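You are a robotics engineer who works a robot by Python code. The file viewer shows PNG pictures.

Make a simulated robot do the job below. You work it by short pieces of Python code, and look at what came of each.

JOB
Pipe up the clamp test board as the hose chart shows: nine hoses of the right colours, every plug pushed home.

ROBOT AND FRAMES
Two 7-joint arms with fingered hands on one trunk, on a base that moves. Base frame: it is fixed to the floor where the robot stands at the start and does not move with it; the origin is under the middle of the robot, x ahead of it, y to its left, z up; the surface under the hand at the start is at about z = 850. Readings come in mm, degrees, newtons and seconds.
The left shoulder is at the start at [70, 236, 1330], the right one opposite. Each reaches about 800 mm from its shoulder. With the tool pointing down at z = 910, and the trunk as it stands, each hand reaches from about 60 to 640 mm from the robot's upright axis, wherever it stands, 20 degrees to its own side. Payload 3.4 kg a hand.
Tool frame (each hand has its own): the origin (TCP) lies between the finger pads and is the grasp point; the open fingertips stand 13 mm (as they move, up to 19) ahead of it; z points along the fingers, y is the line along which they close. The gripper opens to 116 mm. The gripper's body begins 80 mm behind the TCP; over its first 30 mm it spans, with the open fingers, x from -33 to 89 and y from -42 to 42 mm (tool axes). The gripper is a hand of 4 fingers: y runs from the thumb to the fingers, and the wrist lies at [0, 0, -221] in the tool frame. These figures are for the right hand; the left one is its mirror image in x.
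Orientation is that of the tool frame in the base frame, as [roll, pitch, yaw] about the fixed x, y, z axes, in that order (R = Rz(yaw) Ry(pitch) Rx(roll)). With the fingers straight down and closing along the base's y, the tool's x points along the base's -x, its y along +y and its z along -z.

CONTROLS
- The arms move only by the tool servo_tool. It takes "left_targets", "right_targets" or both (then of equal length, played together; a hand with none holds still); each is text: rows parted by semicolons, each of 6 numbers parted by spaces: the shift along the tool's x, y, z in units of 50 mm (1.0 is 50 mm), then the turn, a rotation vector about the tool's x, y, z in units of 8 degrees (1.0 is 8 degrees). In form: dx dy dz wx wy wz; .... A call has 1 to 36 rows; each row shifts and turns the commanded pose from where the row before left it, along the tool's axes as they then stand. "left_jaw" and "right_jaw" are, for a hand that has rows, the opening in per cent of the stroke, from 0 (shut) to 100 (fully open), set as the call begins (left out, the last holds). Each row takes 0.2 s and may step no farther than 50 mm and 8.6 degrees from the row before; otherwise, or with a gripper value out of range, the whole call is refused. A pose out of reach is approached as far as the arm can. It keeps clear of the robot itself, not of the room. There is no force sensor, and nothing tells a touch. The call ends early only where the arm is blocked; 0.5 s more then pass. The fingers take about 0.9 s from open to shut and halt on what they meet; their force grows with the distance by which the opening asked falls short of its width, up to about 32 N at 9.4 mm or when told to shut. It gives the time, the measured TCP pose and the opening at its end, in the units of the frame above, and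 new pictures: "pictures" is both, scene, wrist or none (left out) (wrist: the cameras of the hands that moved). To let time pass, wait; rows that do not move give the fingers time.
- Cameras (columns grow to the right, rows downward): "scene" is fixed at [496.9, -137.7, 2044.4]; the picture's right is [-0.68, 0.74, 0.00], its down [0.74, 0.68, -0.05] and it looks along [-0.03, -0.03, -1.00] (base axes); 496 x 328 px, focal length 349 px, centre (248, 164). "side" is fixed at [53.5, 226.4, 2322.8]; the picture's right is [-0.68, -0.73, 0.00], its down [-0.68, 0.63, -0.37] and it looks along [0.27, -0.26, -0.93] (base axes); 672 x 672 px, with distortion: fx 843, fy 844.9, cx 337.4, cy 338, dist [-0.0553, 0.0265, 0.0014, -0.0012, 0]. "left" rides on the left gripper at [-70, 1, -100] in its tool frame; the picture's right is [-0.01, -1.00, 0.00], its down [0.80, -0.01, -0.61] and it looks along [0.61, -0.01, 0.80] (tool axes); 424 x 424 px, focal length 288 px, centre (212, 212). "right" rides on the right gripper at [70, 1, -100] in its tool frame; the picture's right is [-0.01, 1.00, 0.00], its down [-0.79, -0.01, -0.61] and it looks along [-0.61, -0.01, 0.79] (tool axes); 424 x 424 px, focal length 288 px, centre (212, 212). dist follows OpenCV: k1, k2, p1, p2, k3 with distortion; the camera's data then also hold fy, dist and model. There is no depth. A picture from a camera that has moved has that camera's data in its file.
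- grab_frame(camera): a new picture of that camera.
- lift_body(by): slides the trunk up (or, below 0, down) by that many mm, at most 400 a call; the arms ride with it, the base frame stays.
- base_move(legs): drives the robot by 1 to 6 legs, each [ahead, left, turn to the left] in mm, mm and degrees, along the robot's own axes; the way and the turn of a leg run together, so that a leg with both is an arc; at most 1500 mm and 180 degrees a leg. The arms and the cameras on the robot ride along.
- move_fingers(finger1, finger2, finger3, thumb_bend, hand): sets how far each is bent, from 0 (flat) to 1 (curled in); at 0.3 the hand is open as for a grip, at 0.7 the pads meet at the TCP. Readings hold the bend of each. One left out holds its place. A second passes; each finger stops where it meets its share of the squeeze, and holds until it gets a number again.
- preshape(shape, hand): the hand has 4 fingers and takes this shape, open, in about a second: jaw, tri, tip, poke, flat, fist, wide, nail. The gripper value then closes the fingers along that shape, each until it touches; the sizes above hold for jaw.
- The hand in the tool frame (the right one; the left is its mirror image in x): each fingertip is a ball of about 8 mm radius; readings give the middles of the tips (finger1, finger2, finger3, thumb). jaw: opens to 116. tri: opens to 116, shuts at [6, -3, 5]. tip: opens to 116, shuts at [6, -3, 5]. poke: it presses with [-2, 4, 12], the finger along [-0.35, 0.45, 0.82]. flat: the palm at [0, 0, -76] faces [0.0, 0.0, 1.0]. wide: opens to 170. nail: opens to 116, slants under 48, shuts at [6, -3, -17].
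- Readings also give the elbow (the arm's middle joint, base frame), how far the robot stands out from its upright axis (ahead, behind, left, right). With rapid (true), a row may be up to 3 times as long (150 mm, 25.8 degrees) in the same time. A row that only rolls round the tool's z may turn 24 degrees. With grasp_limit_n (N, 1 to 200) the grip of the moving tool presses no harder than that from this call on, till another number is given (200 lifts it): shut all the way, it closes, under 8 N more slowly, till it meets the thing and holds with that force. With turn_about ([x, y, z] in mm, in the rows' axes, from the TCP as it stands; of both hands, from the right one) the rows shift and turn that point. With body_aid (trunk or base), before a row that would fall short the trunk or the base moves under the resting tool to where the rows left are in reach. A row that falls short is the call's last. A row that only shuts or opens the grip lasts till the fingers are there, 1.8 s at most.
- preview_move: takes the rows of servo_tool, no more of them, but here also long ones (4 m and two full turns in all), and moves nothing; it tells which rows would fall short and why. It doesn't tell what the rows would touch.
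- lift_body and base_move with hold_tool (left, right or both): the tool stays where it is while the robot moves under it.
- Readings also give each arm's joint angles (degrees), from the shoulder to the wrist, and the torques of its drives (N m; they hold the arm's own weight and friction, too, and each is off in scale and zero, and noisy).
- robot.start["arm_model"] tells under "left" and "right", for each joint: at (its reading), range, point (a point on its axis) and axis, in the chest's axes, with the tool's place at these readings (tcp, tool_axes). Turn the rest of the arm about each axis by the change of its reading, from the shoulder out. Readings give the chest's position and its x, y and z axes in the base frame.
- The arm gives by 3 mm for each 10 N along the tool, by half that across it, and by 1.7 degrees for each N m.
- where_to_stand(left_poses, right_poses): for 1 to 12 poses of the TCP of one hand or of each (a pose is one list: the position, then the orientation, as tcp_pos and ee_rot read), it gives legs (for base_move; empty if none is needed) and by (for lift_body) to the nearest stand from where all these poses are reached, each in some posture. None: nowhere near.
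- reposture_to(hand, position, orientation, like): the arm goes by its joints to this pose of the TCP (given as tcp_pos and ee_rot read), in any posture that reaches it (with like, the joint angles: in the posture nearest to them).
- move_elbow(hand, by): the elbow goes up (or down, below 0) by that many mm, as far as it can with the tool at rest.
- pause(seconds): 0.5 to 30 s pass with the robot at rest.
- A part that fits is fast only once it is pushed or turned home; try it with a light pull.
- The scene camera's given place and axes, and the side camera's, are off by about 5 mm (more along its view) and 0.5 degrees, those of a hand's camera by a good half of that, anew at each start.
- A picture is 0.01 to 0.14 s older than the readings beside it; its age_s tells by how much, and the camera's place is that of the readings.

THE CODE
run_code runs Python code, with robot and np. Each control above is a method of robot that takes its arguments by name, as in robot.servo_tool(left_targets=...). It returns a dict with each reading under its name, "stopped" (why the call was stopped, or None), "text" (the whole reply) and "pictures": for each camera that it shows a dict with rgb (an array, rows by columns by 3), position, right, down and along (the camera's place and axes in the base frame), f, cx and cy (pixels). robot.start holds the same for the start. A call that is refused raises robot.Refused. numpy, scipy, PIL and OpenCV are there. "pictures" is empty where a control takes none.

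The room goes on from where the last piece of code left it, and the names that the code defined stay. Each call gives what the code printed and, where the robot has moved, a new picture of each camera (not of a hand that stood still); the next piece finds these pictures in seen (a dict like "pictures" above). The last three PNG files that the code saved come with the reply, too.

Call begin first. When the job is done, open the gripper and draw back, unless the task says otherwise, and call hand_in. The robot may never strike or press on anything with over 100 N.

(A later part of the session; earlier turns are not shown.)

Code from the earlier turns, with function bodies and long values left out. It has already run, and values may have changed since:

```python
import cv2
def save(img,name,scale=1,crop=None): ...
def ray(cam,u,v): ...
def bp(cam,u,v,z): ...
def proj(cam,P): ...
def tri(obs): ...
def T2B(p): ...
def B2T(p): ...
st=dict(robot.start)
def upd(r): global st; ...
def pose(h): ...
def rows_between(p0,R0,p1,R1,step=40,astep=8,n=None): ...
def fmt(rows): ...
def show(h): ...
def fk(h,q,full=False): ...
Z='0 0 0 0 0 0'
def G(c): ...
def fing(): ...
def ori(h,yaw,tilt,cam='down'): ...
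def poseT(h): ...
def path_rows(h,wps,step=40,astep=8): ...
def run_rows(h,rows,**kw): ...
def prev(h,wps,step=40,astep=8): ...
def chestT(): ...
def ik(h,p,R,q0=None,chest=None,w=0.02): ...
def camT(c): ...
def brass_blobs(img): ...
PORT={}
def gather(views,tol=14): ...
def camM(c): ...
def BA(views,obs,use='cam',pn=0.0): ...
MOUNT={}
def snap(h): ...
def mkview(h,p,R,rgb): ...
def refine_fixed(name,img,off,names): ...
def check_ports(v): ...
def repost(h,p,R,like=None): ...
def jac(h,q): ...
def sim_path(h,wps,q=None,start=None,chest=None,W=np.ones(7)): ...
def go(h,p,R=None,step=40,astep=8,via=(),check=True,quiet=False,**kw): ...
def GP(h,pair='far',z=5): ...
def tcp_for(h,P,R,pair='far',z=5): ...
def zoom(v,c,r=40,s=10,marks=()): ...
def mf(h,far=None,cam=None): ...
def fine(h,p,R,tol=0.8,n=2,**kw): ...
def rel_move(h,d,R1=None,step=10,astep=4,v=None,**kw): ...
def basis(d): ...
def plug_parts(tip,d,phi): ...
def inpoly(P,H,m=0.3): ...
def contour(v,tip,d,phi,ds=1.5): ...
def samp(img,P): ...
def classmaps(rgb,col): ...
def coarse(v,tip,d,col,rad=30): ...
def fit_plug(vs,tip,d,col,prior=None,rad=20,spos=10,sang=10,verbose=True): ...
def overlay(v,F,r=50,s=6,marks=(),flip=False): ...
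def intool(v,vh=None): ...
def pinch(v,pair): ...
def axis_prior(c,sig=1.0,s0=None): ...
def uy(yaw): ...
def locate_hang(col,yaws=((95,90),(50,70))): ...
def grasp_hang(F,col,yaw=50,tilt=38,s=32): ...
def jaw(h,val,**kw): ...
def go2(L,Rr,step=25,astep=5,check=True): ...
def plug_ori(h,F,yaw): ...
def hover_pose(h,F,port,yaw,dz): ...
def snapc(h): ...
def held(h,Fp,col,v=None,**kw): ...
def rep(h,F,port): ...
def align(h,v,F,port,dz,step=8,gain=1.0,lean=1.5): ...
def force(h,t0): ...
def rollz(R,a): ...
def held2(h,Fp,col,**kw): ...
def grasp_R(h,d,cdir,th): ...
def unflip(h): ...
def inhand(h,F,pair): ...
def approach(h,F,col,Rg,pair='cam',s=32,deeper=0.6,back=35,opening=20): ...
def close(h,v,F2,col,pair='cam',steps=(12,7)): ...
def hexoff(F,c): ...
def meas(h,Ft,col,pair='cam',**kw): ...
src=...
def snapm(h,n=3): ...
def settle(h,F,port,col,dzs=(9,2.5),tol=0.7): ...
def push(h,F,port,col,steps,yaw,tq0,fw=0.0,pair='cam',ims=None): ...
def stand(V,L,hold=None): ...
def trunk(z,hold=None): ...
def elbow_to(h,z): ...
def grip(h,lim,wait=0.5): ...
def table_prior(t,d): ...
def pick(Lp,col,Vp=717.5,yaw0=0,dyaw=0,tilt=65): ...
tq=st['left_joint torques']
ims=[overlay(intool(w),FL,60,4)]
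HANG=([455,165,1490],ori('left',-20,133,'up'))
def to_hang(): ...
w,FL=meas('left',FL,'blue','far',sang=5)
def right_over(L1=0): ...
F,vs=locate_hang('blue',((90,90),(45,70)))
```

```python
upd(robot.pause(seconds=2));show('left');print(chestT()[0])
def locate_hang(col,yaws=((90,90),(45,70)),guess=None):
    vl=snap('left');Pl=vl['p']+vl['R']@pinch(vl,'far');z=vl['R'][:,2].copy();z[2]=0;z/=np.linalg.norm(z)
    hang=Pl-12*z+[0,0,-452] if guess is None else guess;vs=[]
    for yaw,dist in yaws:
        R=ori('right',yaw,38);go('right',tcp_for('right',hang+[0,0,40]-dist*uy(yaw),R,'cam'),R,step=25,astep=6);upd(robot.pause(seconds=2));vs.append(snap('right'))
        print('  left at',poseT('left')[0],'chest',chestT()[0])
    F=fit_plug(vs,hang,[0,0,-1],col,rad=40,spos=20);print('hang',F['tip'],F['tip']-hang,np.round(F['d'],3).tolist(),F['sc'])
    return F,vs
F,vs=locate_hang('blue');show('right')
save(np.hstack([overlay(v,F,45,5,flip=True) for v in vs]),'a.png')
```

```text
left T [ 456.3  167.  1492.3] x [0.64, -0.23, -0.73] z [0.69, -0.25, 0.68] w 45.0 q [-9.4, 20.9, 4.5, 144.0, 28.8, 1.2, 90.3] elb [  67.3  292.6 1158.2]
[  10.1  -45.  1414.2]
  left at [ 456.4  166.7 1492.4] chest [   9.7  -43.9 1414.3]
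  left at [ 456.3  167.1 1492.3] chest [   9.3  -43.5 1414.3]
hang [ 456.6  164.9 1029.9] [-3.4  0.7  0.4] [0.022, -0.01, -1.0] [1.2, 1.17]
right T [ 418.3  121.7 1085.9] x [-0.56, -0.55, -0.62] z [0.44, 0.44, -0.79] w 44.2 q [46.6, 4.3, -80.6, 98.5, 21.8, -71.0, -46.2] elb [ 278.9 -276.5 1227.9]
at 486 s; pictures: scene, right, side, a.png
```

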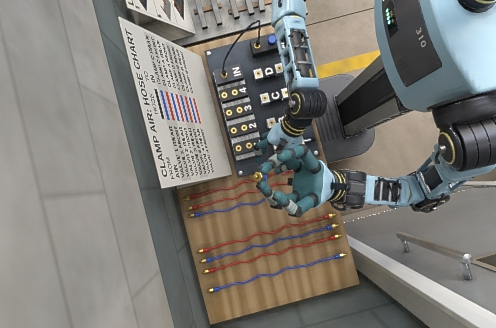

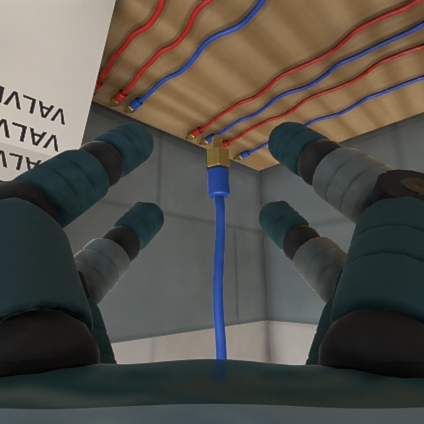

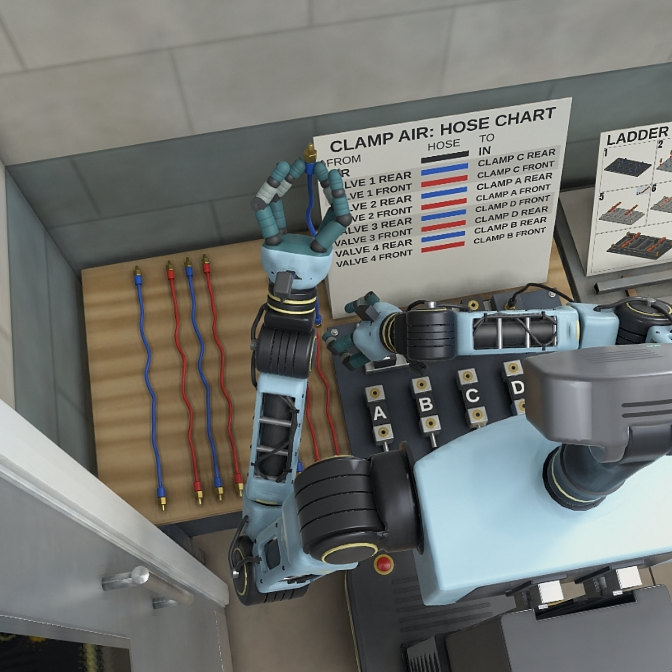

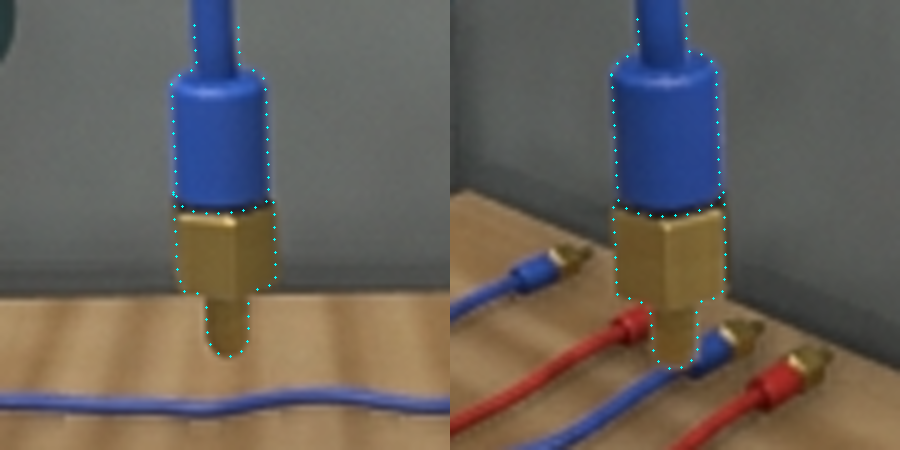

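```python
def take(h,F,col,Rg,deeper=0.0,lims=(5,14),s=32):
    v,F2=approach(h,F,col,Rg,deeper=deeper,s=s)
    w,Ft=meas(h,dict(tip=v['R'].T@(F2['tip']-v['p']),d=v['R'].T@F2['d']),col,sang=1.5);ims=[overlay(intool(w),Ft,55,4,flip=True)]
    for lim in lims:
        grip(h,lim);w,Ft=meas(h,Ft,col,sang=2);ims.append(overlay(intool(w),Ft,55,4,flip=True))
        if abs(Ft['beyond'])>4.5: break
    return Ft,ims
FR,ims=take('right',F,'blue',grasp_R('right',F['d'],-uy(42),37))
save(np.hstack(ims),'a.png')
```

```text
offset along -0.1 toward cam 0.8 y -0.7 [1.13]
  offset along 0.1 toward cam 0.9 y 0.1 [1.11]
  offset along 0.5 toward cam 0.1 y -0.0 [1.12]
  in hand: s 32.8  beyond pads 1.0  y 0.0  th 37.9  side lean 0.1  width 23.4 sc [1.15]
     hex 7
  grip 5 [0.66, 0.71, 0.71, 0.68] [[19.6, 13.8, 5.1], [-18.7, 6.9, 4.3], [-19.3, -4.7, 3.2], [18.4, -10.9, 4.2]]
  in hand: s 33.1  beyond pads 1.2  y 0.9  th 38.5  side lean -0.3  width 3.4 sc [1.11]
     hex 6
  grip 14 [0.66, 0.71, 0.72, 0.68] [[19.4, 12.9, 5.1], [-18.7, 5.4, 3.9], [-18.7, -3.8, 4.4], [18.9, -9.5, 3.9]]
  in hand: s 32.9  beyond pads 1.2  y 0.5  th 38.8  side lean -0.9  width 3.5 sc [1.13]
     hex 12
at 494 s; pictures: scene, right, side, a.png
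```

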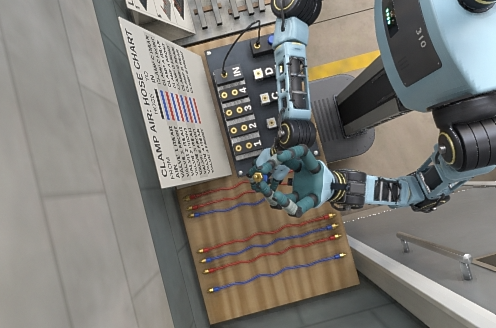

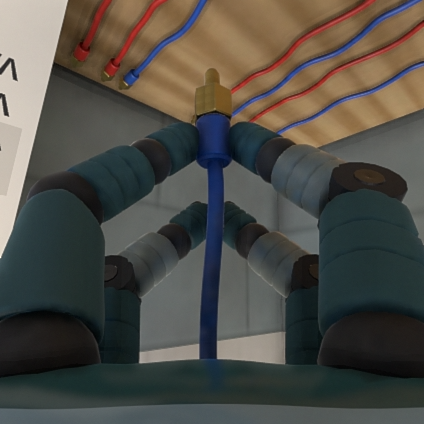

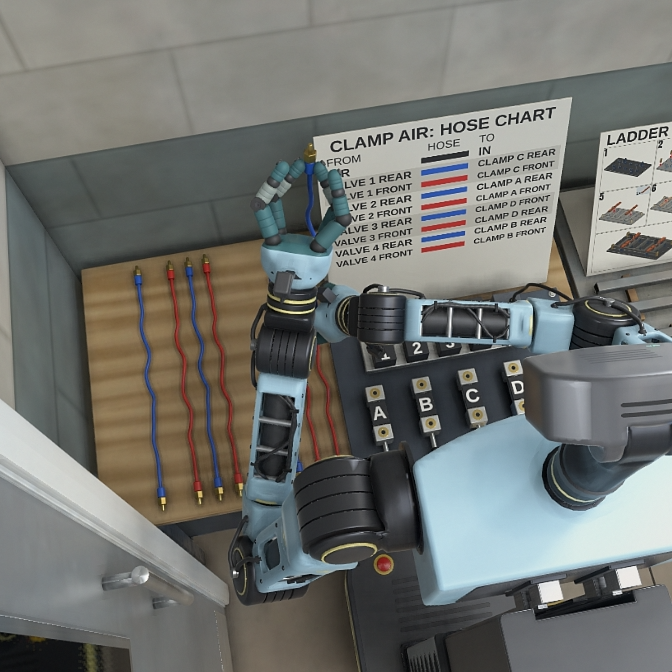

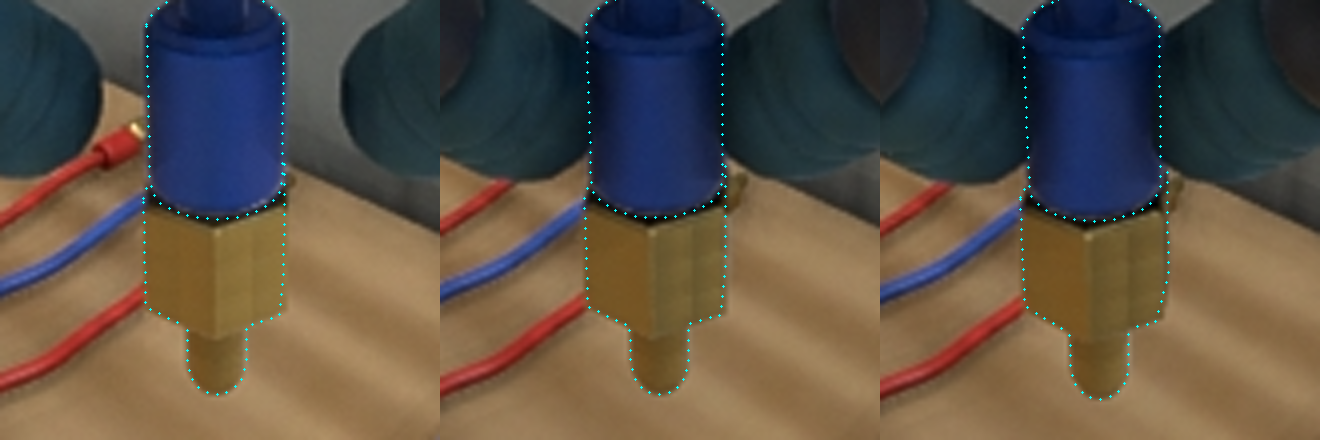

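```python
src=src.replace("M.append((v,k,ia,ib,f,P+o[j,None]*N,N,w))","w=w*(~((ia<6)&(ib<6)) if (nostem and k==1) else 1)\n                M.append((v,k,ia,ib,f,P+o[j,None]*N,N,w))")
open('fit.py','w').write(src);exec(src)
def seat(v,port,col,z0=-8,rad=0):
    P=PORT[port]
    def pr(t,d): return np.r_[(t-P)[:2]/0.25,d[:2]/0.012]
    best=None
    F=fit_plug([v],P+[0,0,z0],[0,0,-1],col,pr,rad=rad,spos=5,sang=5,nostem=True)
    return F,P[2]-F['tip'][2]
def insert(h,F,port,col,yaw,pair='cam',lim=22,fw=0.0):
    v,F=settle(h,F,port,col);inhand(h,F,pair)
    ims=[overlay(intool(v),F,55,4,[proj(v,PORT[port])],flip=True)]
    tq0=st[h+'_joint torques'];dep=-(F['wt']-PORT[port])[2];z_prev=v['p'][2];done=0
    for i in range(12):
        if i==2 and lim: upd(robot.servo_tool(**{h+'_targets':Z},grasp_limit_n=lim))
        rel_move(h,np.array([0,0,-(3.5 if i<2 else 2.5)])+(fw*uy(yaw) if i>=2 else 0),step=2)
        v=snapc(h);Fs,dep=seat(v,port,col,-(dep+z_prev-v['p'][2]));z_prev=v['p'][2]
        Ft=dict(tip=v['R'].T@(Fs['tip']-v['p']),d=v['R'].T@Fs['d'],sc=[]);f=force(h,tq0)
        print('  depth %.1f'%dep,'F',f,end='');s_,o=inhand(h,Ft,pair)
        ims.append(overlay(v,Fs,55,4,[proj(v,PORT[port])],flip=True))
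        if dep>9.2: done+=1
        if done>=2 or abs(o)>6.5 or np.linalg.norm(f)>26: break
    return dep,ims[:1]+ims[-3:]
def carry(port,yaw,lyaw=-25,loff=(5,35),up=0,dz=25,ltilt=125):
    pR,RR=hover_pose('right',FR,port,yaw,dz);pl,Rl=poseT('left');pr,Rq=poseT('right')
    LH=(pR+[loff[0],loff[1],365],ori('left',lyaw,ltilt,'up'))
    top=max(pr[2]+up,pR[2]+40);u1=top-pr[2];u2=top-pR[2]
    go2([(pl+[0,0,u1-20],None),(LH[0]+[0,0,u2+20],LH[1]),LH],[(pr+[0,0,u1],None),(pR+[0,0,u2],RR),(pR,RR)],step=20)
    show('left');show('right')
carry('V1R',45)
dep,ims=insert('right',FR,'V1R','blue',45)
save(np.hstack(ims),'a.png')
```

```text
left T [ 510.6   89.7 1350.1] x [0.52, -0.25, -0.82] z [0.74, -0.35, 0.57] w 45.0 q [-8.3, 21.5, -14.8, 123.4, 20.5, 17.0, 88.7] elb [  70.3  284.2 1155.5]
right T [503.8  56.2 985.5] x [-0.56, -0.54, -0.62] z [0.44, 0.44, -0.78] w 3.7 q [43.1, 11.0, -78.3, 79.8, 27.3, -47.4, -60.4] elb [ 265.3 -308.5 1218.8]
  tip-port [-0.3  0.4  8.4] lean [ 0.6 -0.3] tool [38.6  0.3 31.5] th 38.3 w 3.7
  tip-port [ 0.5 -0.3  3. ] lean [ 0.1 -0.6] tool [38.9  0.4 30.9] th 38.8 w 3.7
  in hand: s 33.0  beyond pads 1.2  y 0.4  th 38.8  side lean -1.4  width 3.7 sc [1.15]
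  depth 0.1 F [-1.1 -2.5  2. ]  in hand: s 33.2  beyond pads 1.6  y 0.7  th 38.4  side lean -0.6  width 3.7 sc []
  depth 3.7 F [-1.  -3.9  6.5]  in hand: s 33.6  beyond pads 2.6  y -0.0  th 38.2  side lean -2.3  width 3.8 sc []
  depth 5.2 F [-1.6 -3.9  8. ]  in hand: s 32.5  beyond pads 1.2  y 0.2  th 38.8  side lean -2.5  width 4.0 sc []
  depth 7.0 F [1.2 0.1 7.7]  in hand: s 32.2  beyond pads 0.9  y 0.6  th 38.9  side lean -2.0  width 4.0 sc []
  depth 6.8 F [ 0.8 -2.5 12.1]  in hand: s 31.9  beyond pads 1.0  y 0.0  th 38.9  side lean -2.8  width 4.5 sc []
  depth 7.9 F [ 0.7 -2.7 15.8]  in hand: s 31.2  beyond pads 0.7  y 0.0  th 39.3  side lean -3.1  width 5.0 sc []
  depth 11.9 F [ 3.  -1.  12.5]  in hand: s 31.2  beyond pads 0.1  y 0.2  th 39.3  side lean -2.2  width 5.0 sc []
  depth 11.6 F [ 2.2 -1.4 16.6]  in hand: s 30.9  beyond pads 0.4  y 0.2  th 39.3  side lean -2.0  width 5.1 sc []
at 507 s; pictures: scene, right, left, side, a.png
```

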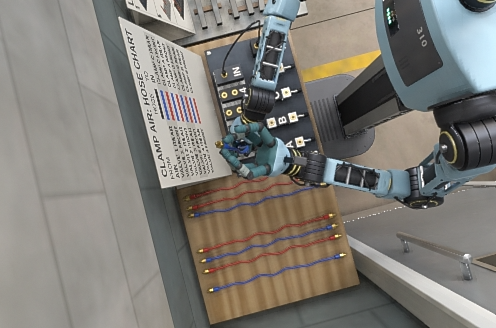

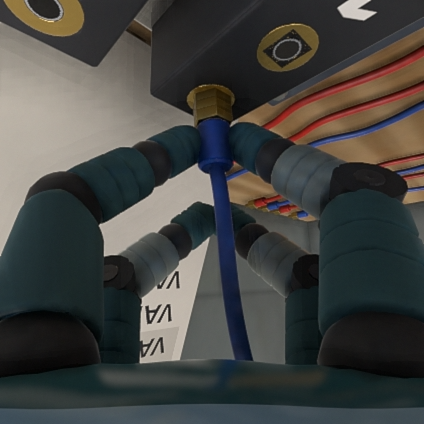

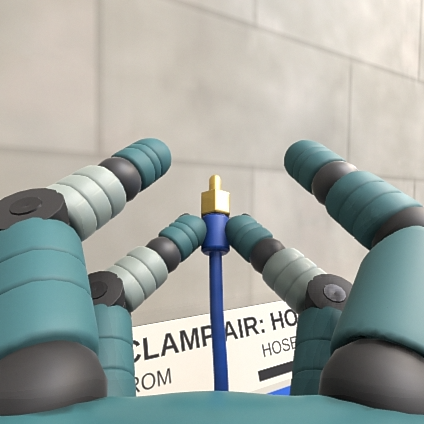

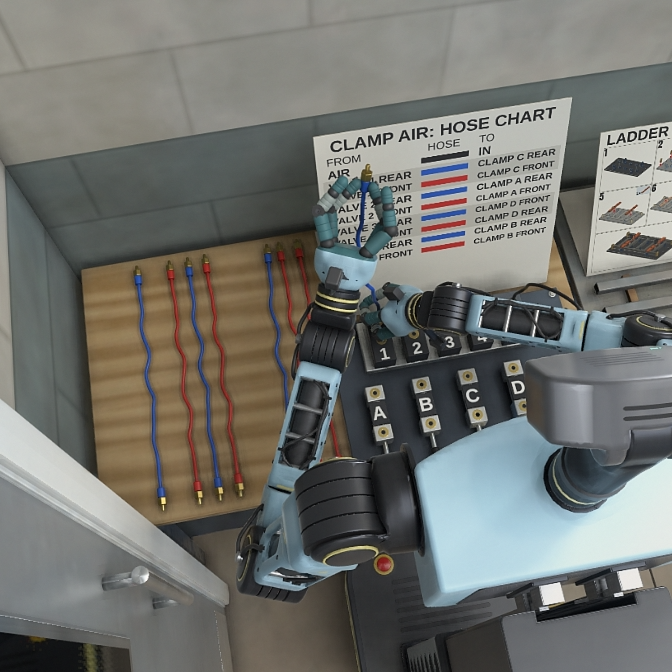

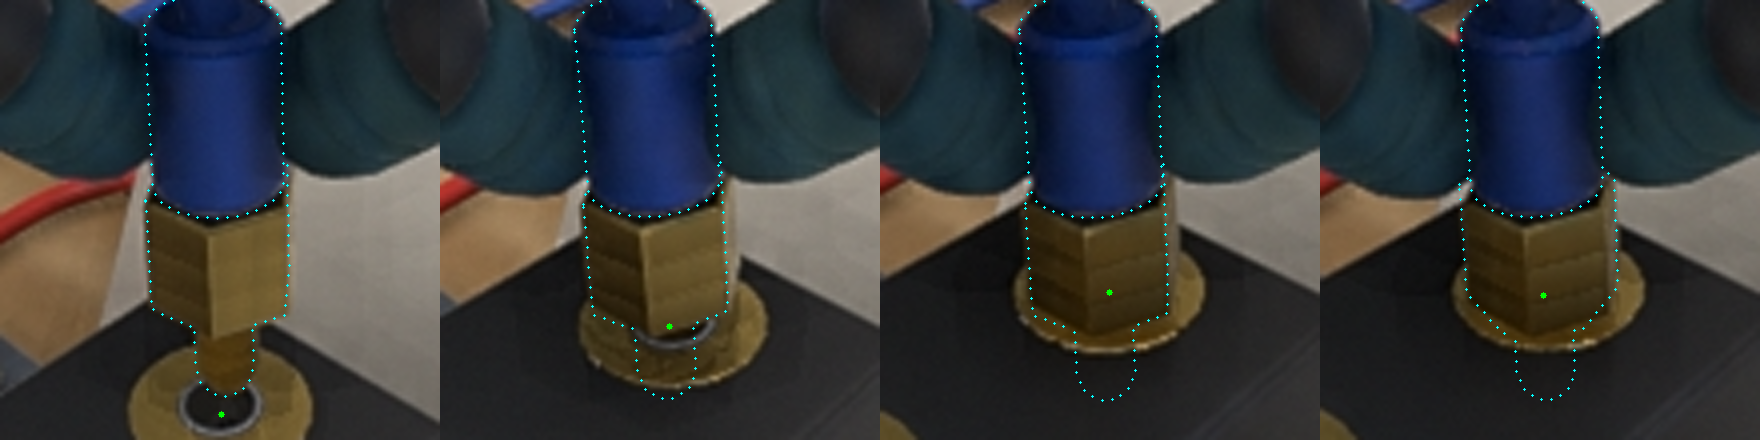

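```python
def release(h,yaw,back=45,up=8,op=36):
    rel_move(h,[0,0,5.5],step=3)
    upd(robot.servo_tool(**{h+'_targets':Z,h+'_jaw':25},grasp_limit_n=200))
    v=snapc(h)
    upd(robot.servo_tool(**{h+'_targets':Z,h+'_jaw':op}))
    p,R=poseT(h);go(h,p-back*uy(yaw)+[0,0,up],None,step=12)
    return v
va=release('right',45)
R=ori('right',45,55);cam=PORT['V1R']+[0,0,57]-150*uy(45)
go('right',cam-R@MOUNT['right'][0],R,step=20,astep=5);vb=snapc('right');show('right')
for v in(va,vb): print(seat(v,'V1R','blue',-11)[1])
save(np.hstack([zoom(x,proj(x,PORT['V1R']+[0,0,12]),40,9)[::-1,::-1] for x in(va,vb)]),'a.png',0.8)
```

```text
right T [474.3  28.3 963.6] x [-0.41, -0.4, -0.82] z [0.58, 0.58, -0.57] w 39.8 q [27.1, 20.8, -73.9, 87.1, -1.5, -27.8, -47.9] elb [ 204.4 -354.7 1181.9]
12.566884177900988
11.552888935290753
at 513 s; pictures: scene, right, side, a.png
```

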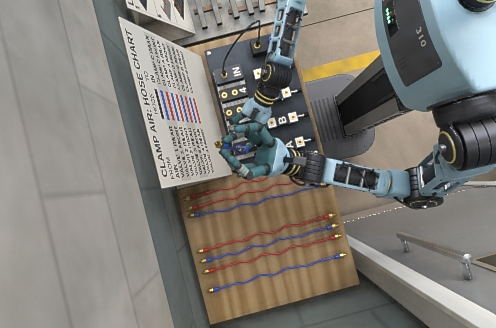

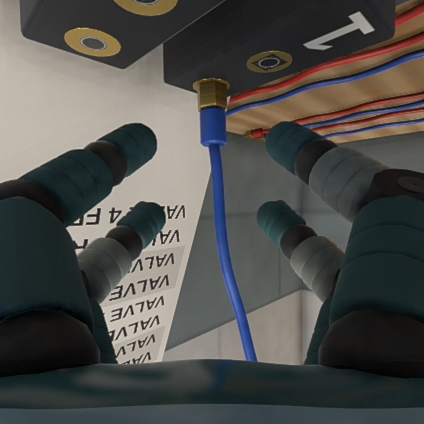

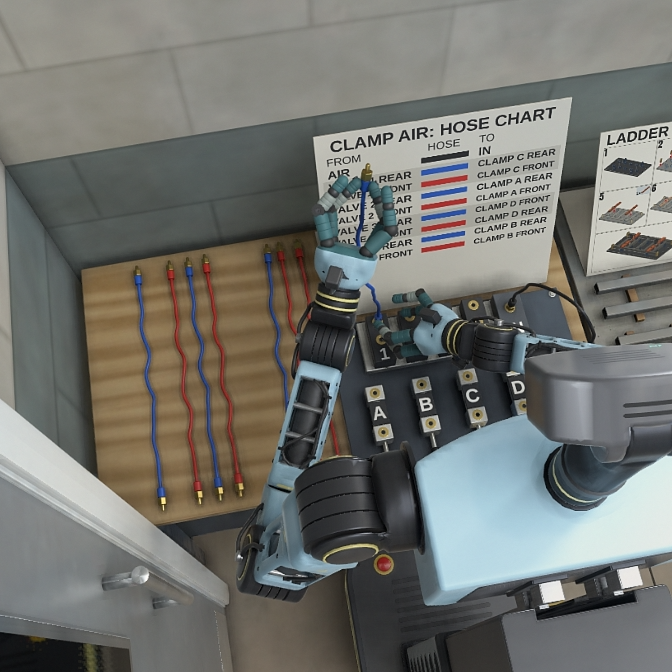

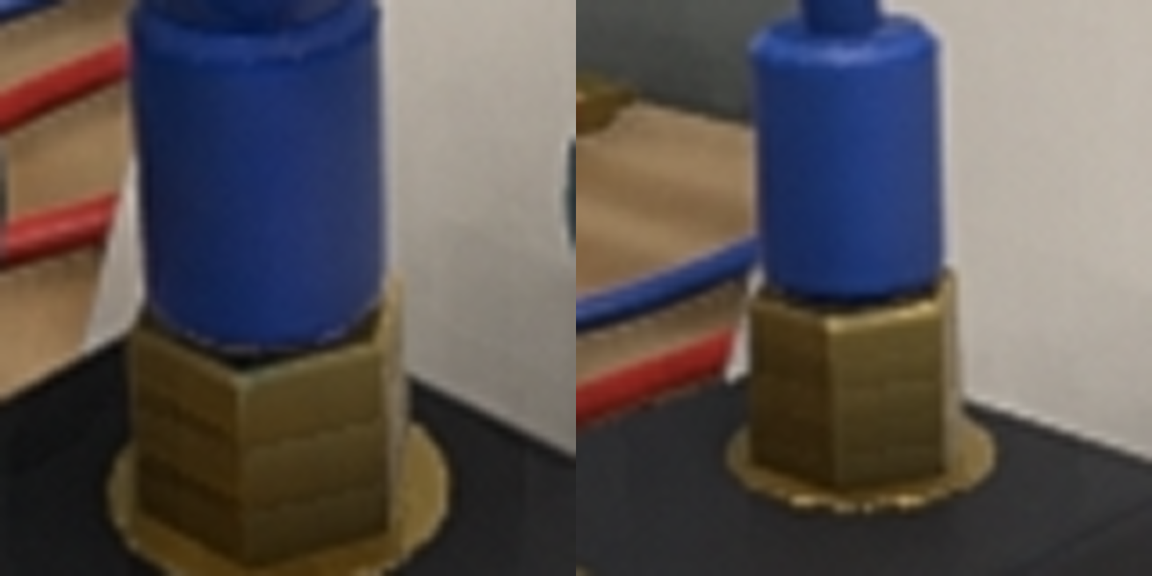

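```python
p,R=poseT('right');go('right',p-30*uy(45)+[0,0,60],ori('right',45,38),step=20)
go('right',[430,-420,1150],ori('right',35,35),via=[([450,-60,1170],ori('right',45,38)),([470,-300,1170],ori('right',40,35))]);show('right')
stand(-50,-100,'left')
w,FL=meas('left',FL,'blue','far',sang=5)
def arch_wps(F,p0,p1,yaw_end,dz=45,phi=None):
    P0=PORT[p0]+[0,0,31];D=(PORT[p1]-PORT[p0]);span=np.linalg.norm(D[:2])
    if phi is None: phi=np.degrees(np.arctan2(D[1],D[0]))
    u=uy(phi);c=-uy(phi+90);th=np.degrees(np.arctan2(-F['d'][0],F['d'][2]));wps=[]
    g=F['tip']-32*F['d']
    for a,x,z in((10,30,392),(45,130,362),(90,215,280),(135,(span+260)/2,175),(165,span+15,120)):
        d=u*np.sin(np.radians(a))+np.array([0,0,1])*np.cos(np.radians(a));R=grasp_R('left',d,c,th)
        wps.append((P0+x*u+[0,0,z]-R@g,R))
    wps.append(hover_pose('left',F,p1,yaw_end,dz))
    return wps
wps=arch_wps(FL,'V1R','CR',-12)
for x in wps: print(x[0],np.round(x[1][:,2],2).tolist())
o=sim_path('left',wps)
for x in o[::8]+[o[-1]]: print(x[0],x[1],round(x[2],1))
print(prev('left',wps,30,8)[:300])
```

```text
right T [ 432.8 -421.3 1149.7] x [-0.67, -0.47, -0.58] z [0.47, 0.34, -0.82] w 40.0 q [39.9, 104.5, -62.3, 120.1, 107.0, -33.4, -119.1] elb [  54.3 -552.1 1457. ]
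stand [ -51.9  -99.9 1415.2]
  in hand: s 31.9  beyond pads 2.7  y -1.6  th 29.0  side lean 0.5  width 45.0 sc [0.88]
     hex -6
[ 461.2   43.  1339.1] [0.26, -0.43, 0.86]
[ 392.8  -34.5 1308.6] [-0.05, -0.78, 0.62]
[ 334.6 -100.4 1223.3] [-0.22, -0.98, 0.0]
[ 328.5 -107.4 1113.9] [-0.05, -0.78, -0.62]
[ 343.4  -90.5 1056.7] [0.21, -0.49, -0.84]
[350.1 -88.5 966.3] [0.48, -0.09, -0.87]
[  4.6  30.9 -16.3 107.   23.9  28.   98.7] [  64.4  269.6 1180. ] 0.0
[ 19.2  27.9 -31.7  82.8  11.4  69.5 106.9] [ 122.4  249.9 1188.7] 0.0
[ 23.9  34.7 -39.3  87.6 -10.3  71.3  95.5] [ 133.2  276.1 1209.7] 0.0
[ 29.4  41.4 -47.3  96.6 -32.8  63.5  89.4] [ 142.4  300.4 1234.6] 0.0
[ 38.2  46.9 -58.9 106.4 -60.8  52.4  93.9] [ 156.4  318.1 1264.2] 0.0
[  47.9   46.6  -74.4  115.4 -104.8   48.2  116.2] [ 177.5  314.7 1282.2] 0.0
[  42.8   35.5  -82.7  114.5 -152.4   64.6  148.4] [ 183.   270.4 1242.9] 0.0
[  39.3   25.2  -87.2  104.7 -164.    75.1  164.9] [ 182.9  225.5 1215.8] 12.8
every row is in reach
left fingertips at the last pose, as now bent (base frame): [[218.0, -272.0, 952.0], [251.0, -286.0, 971.0], [267.0, -269.0, 971.0], [260.0, -230.0, 953.0]]
at 521 s; pictures: scene, right, side
```

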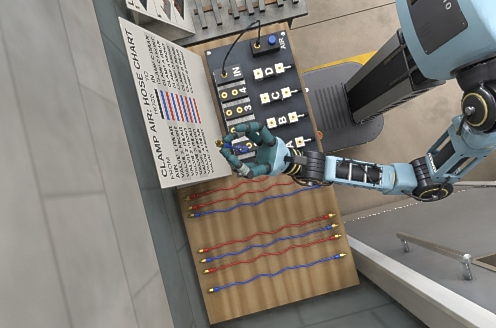

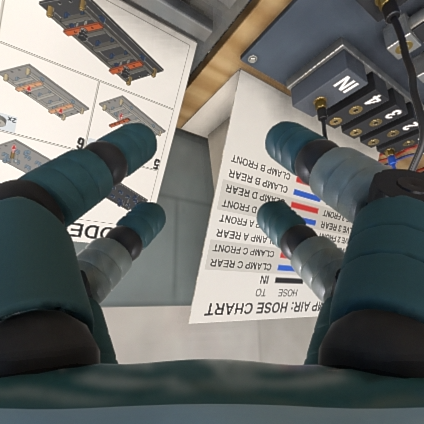

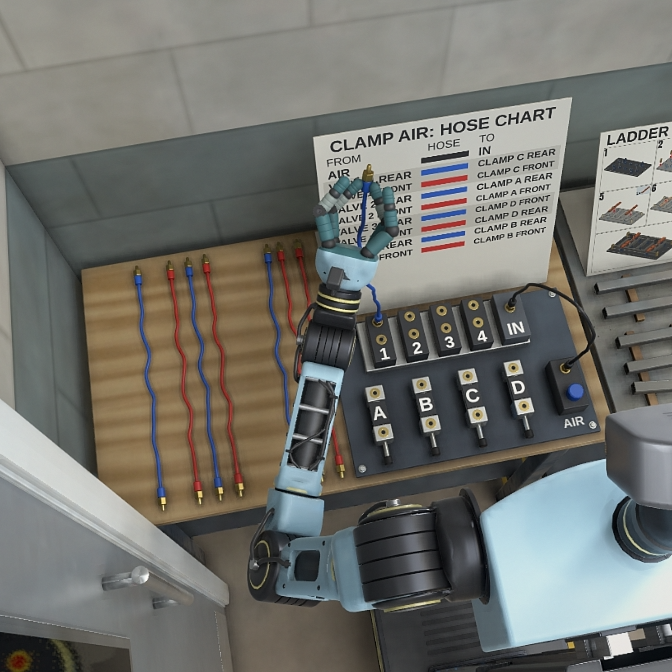

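```python
def arch_wps(F,p0,p1,yaw_end,dz=45,hds=(-10,8,15,0,-10),phis=None,zs=(392,362,280,185,130),phi=None):
    P0=PORT[p0]+[0,0,31];D=(PORT[p1]-PORT[p0]);span=np.linalg.norm(D[:2])
    if phi is None: phi=np.degrees(np.arctan2(D[1],D[0]))
    if phi>0: phi-=360
    if phis is None: phis=(-100,-105,-110,(phi*2-110)/3,phi)
    th=np.degrees(np.arctan2(-F['d'][0],F['d'][2]));wps=[];g=F['tip']-32*F['d']
    for a,x,z,hd,ph in zip((10,45,90,135,165),(30,125,205,(span+250)/2,span+15),zs,hds,phis):
        d=uy(hd-90)*np.sin(np.radians(a))+np.array([0,0,1])*np.cos(np.radians(a));R=grasp_R('left',d,-uy(hd),th)
        wps.append((P0+x*uy(ph)+[0,0,z]-R@g,R))
    wps.append(hover_pose('left',F,p1,yaw_end,dz))
    return wps
for hds in[(-10,8,15,0,-10),(-5,15,28,15,0)]:
    wps=arch_wps(FL,'V1R','CR',-12,hds=hds);o=sim_path('left',wps)
    for x in o[::8]+[o[-1]]: print(x[0],x[1],round(x[2],1))
    print(prev('left',wps,30,8)[:200].split('\n')[0])
```

```text
[  3.4  26.5 -14.8 107.9  22.3  25.9  93.9] [  59.9  251.4 1169.7] 0.0
[  7.1  12.5 -22.   93.    6.   51.5  72.1] [  76.7  184.3 1151.6] 0.0
[  1.1  15.6 -27.5 106.6 -10.3  27.9  53.4] [  47.7  196.7 1149.2] 0.0
[  7.3  29.6 -44.1 119.8 -19.6  -7.6  49.9] [  69.6  253.6 1172.7] 0.0
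[ 36.2  44.6 -72.4 127.2   3.6 -33.7  33.8] [ 151.3  307.7 1248.3] 0.0
[ 54.9  40.5 -88.7 126.5  25.2 -56.9  10.3] [ 203.5  290.6 1286.1] 0.0
[  56.7   27.9 -100.8  111.6   22.6  -70.8   -1. ] [ 227.4  237.7 1271.4] 0.0
[  55.    23.8 -103.6  104.6   20.2  -71.3   -2. ] [ 227.6  219.5 1260.4] 0.0
every row is in reach
[  3.1  26.2 -14.4 108.4  22.4  24.9  93.6] [  58.8  250.5 1169.1] 0.0
[  6.4   8.7 -20.   92.3   7.2  52.5  70.1] [  73.8  167.4 1148.4] 0.0
[ -1.2   8.2 -24.1 104.5  -8.   31.9  49.1] [  37.6  163.6 1142.7] 0.0
[ -6.3  12.6 -34.  118.8 -21.5  -3.   37.4] [  10.9  180.5 1144.2] 0.0
[  3.6  22.3 -49.  126.8 -14.5 -40.5  22.5] [  52.6  219.7 1156.1] 0.0
[ 16.7  25.8 -58.6 127.8   3.2 -69.7   4.2] [ 105.7  232.7 1174.1] 0.0
[ 26.7  25.5 -67.6 119.4  10.8 -83.7 -15. ] [ 143.2  229.2 1190. ] 0.0
[ 28.4  23.7 -75.9 104.6   6.9 -76.6 -24.4] [ 148.   219.8 1189. ] 0.0
every row is in reach
at 521 s; pictures: scene, side
```

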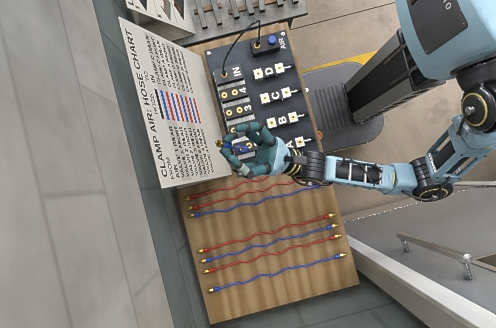

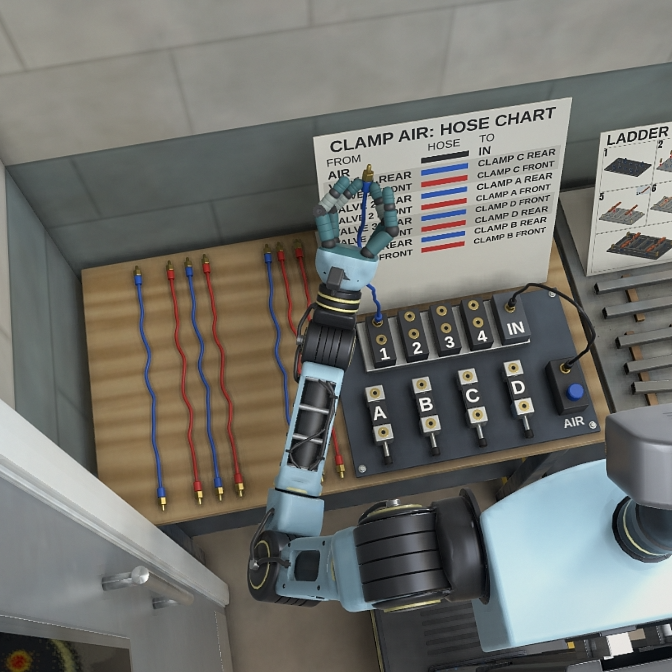

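```python
def transfer(wps,col,F):
    ims=[]
    for p,R in wps:
        go('left',p,R,step=18,astep=6,quiet=True)
        w,F=meas('left',F,col,'far',sang=5,rad=10);ims.append(cv2.resize(w['rgb'],(300,300)))
        if F['sc'][0]<0.35: print('LOST?');break
    show('left');return F,ims
wps=arch_wps(FL,'V1R','CR',-12,hds=(-8,12,22,8,-5),phis=(-95,-98,-103,-120,-131))
FL,ims=transfer(wps,'blue',FL)
save(np.hstack(ims),'a.png')
```

```text
in hand: s 32.1  beyond pads 3.4  y -1.6  th 28.2  side lean 0.1  width 45.0 sc [0.92]
     hex 6
  in hand: s 31.9  beyond pads 3.1  y -1.4  th 28.2  side lean 0.8  width 45.0 sc [0.84]
     hex 8
  in hand: s 31.8  beyond pads 3.1  y -1.0  th 29.3  side lean 1.8  width 45.1 sc [0.87]
     hex 3
  in hand: s 32.4  beyond pads 3.3  y -0.5  th 29.8  side lean 2.8  width 45.1 sc [0.88]
     hex -8
  in hand: s 32.3  beyond pads 4.8  y -0.4  th 32.7  side lean 3.0  width 45.1 sc [1.01]
     hex -8
  in hand: s 32.3  beyond pads 5.4  y -0.6  th 34.0  side lean 2.4  width 45.1 sc [1.05]
     hex 3
left T [350.6 -87.4 966.9] x [0.85, -0.18, 0.48] z [0.48, -0.09, -0.87] w 45.1 q [41.6, 25.3, -90.1, 105.3, 13.2, -75.3, -12.4] elb [ 191.2  228.7 1219.6]
at 534 s; pictures: scene, left, side, a.png
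```

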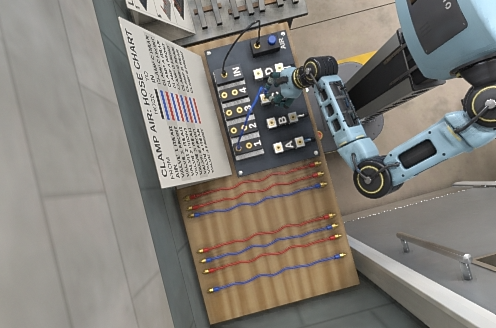

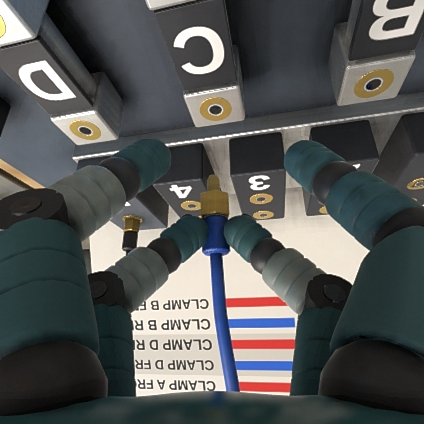

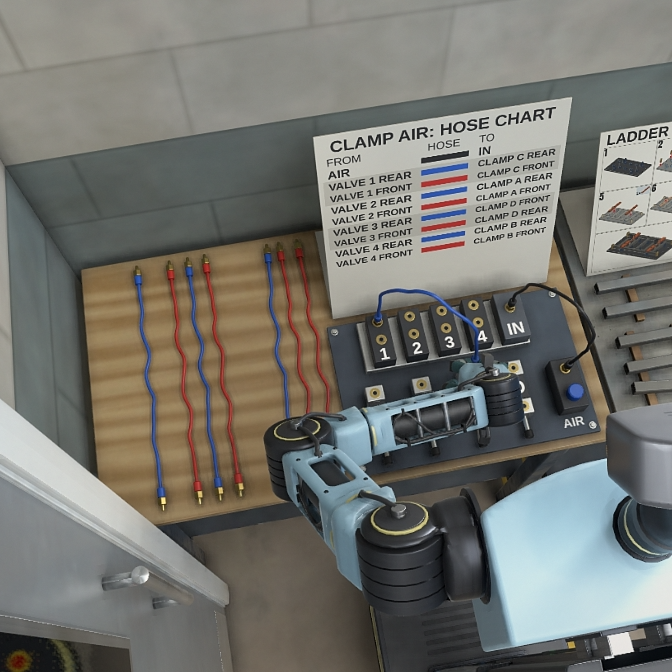

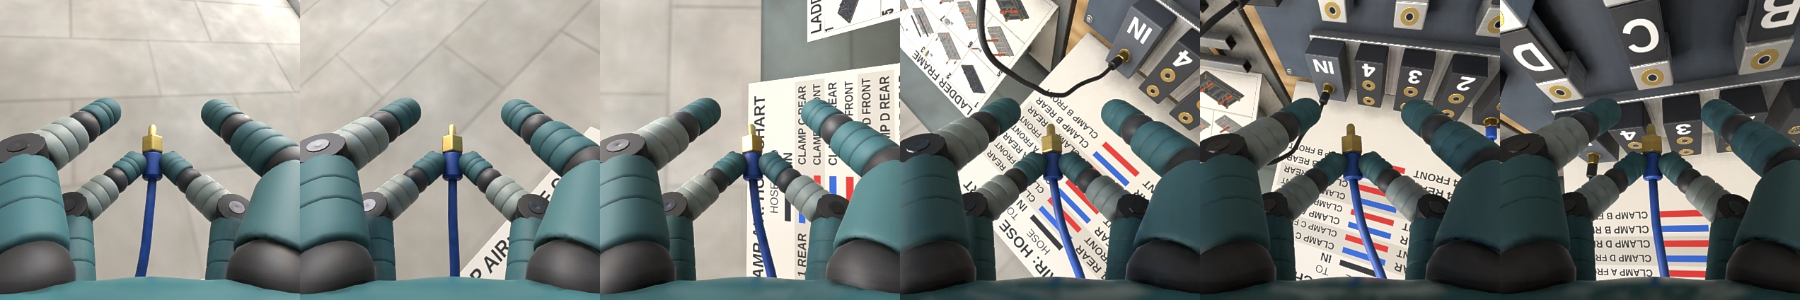

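```python
upd(robot.move_fingers(hand='left',finger1=0.46));print(st['left_bend'],st['left_fingertips'])
w,FL=meas('left',FL,'blue','far',sang=4)
v,FL=settle('left',FL,'CR','blue',dzs=(20,9,2.5));inhand('left',FL,'far')
save(overlay(intool(v),FL,70,6,[proj(v,PORT['CR'])],flip=True),'a.png')
```

```text
[0.46, 0.7, 0.67, 0.5] [[-19.1, 42.0, 4.5], [18.4, 8.4, 3.0], [19.4, -12.7, 4.7], [-19.4, -37.0, 3.9]]
  in hand: s 32.3  beyond pads 5.3  y -0.5  th 34.2  side lean 2.6  width 64.0 sc [1.04]
     hex 3
  tip-port [ 0.3  0.1 20.8] lean [ 0.9 -0. ] tool [ 5.6 -0.6 33.7] th 33.2 w 64.4
  tip-port [ 0.1 -0.6  9.8] lean [0.7 0.3] tool [ 5.4 -0.7 33.4] th 33.5 w 64.4
  tip-port [0.1 0.7 1.2] lean [0.5 0.5] tool [ 6.2 -0.8 34.3] th 33.7 w 64.4
  tip-port [ 0.1 -0.2  2.1] lean [0.  0.5] tool [ 6.3 -0.9 34.6] th 34.2 w 64.4
  in hand: s 32.5  beyond pads 6.8  y -0.9  th 34.2  side lean 2.2  width 64.4 sc [1.07]
at 539 s; pictures: scene, left, side, a.png
```

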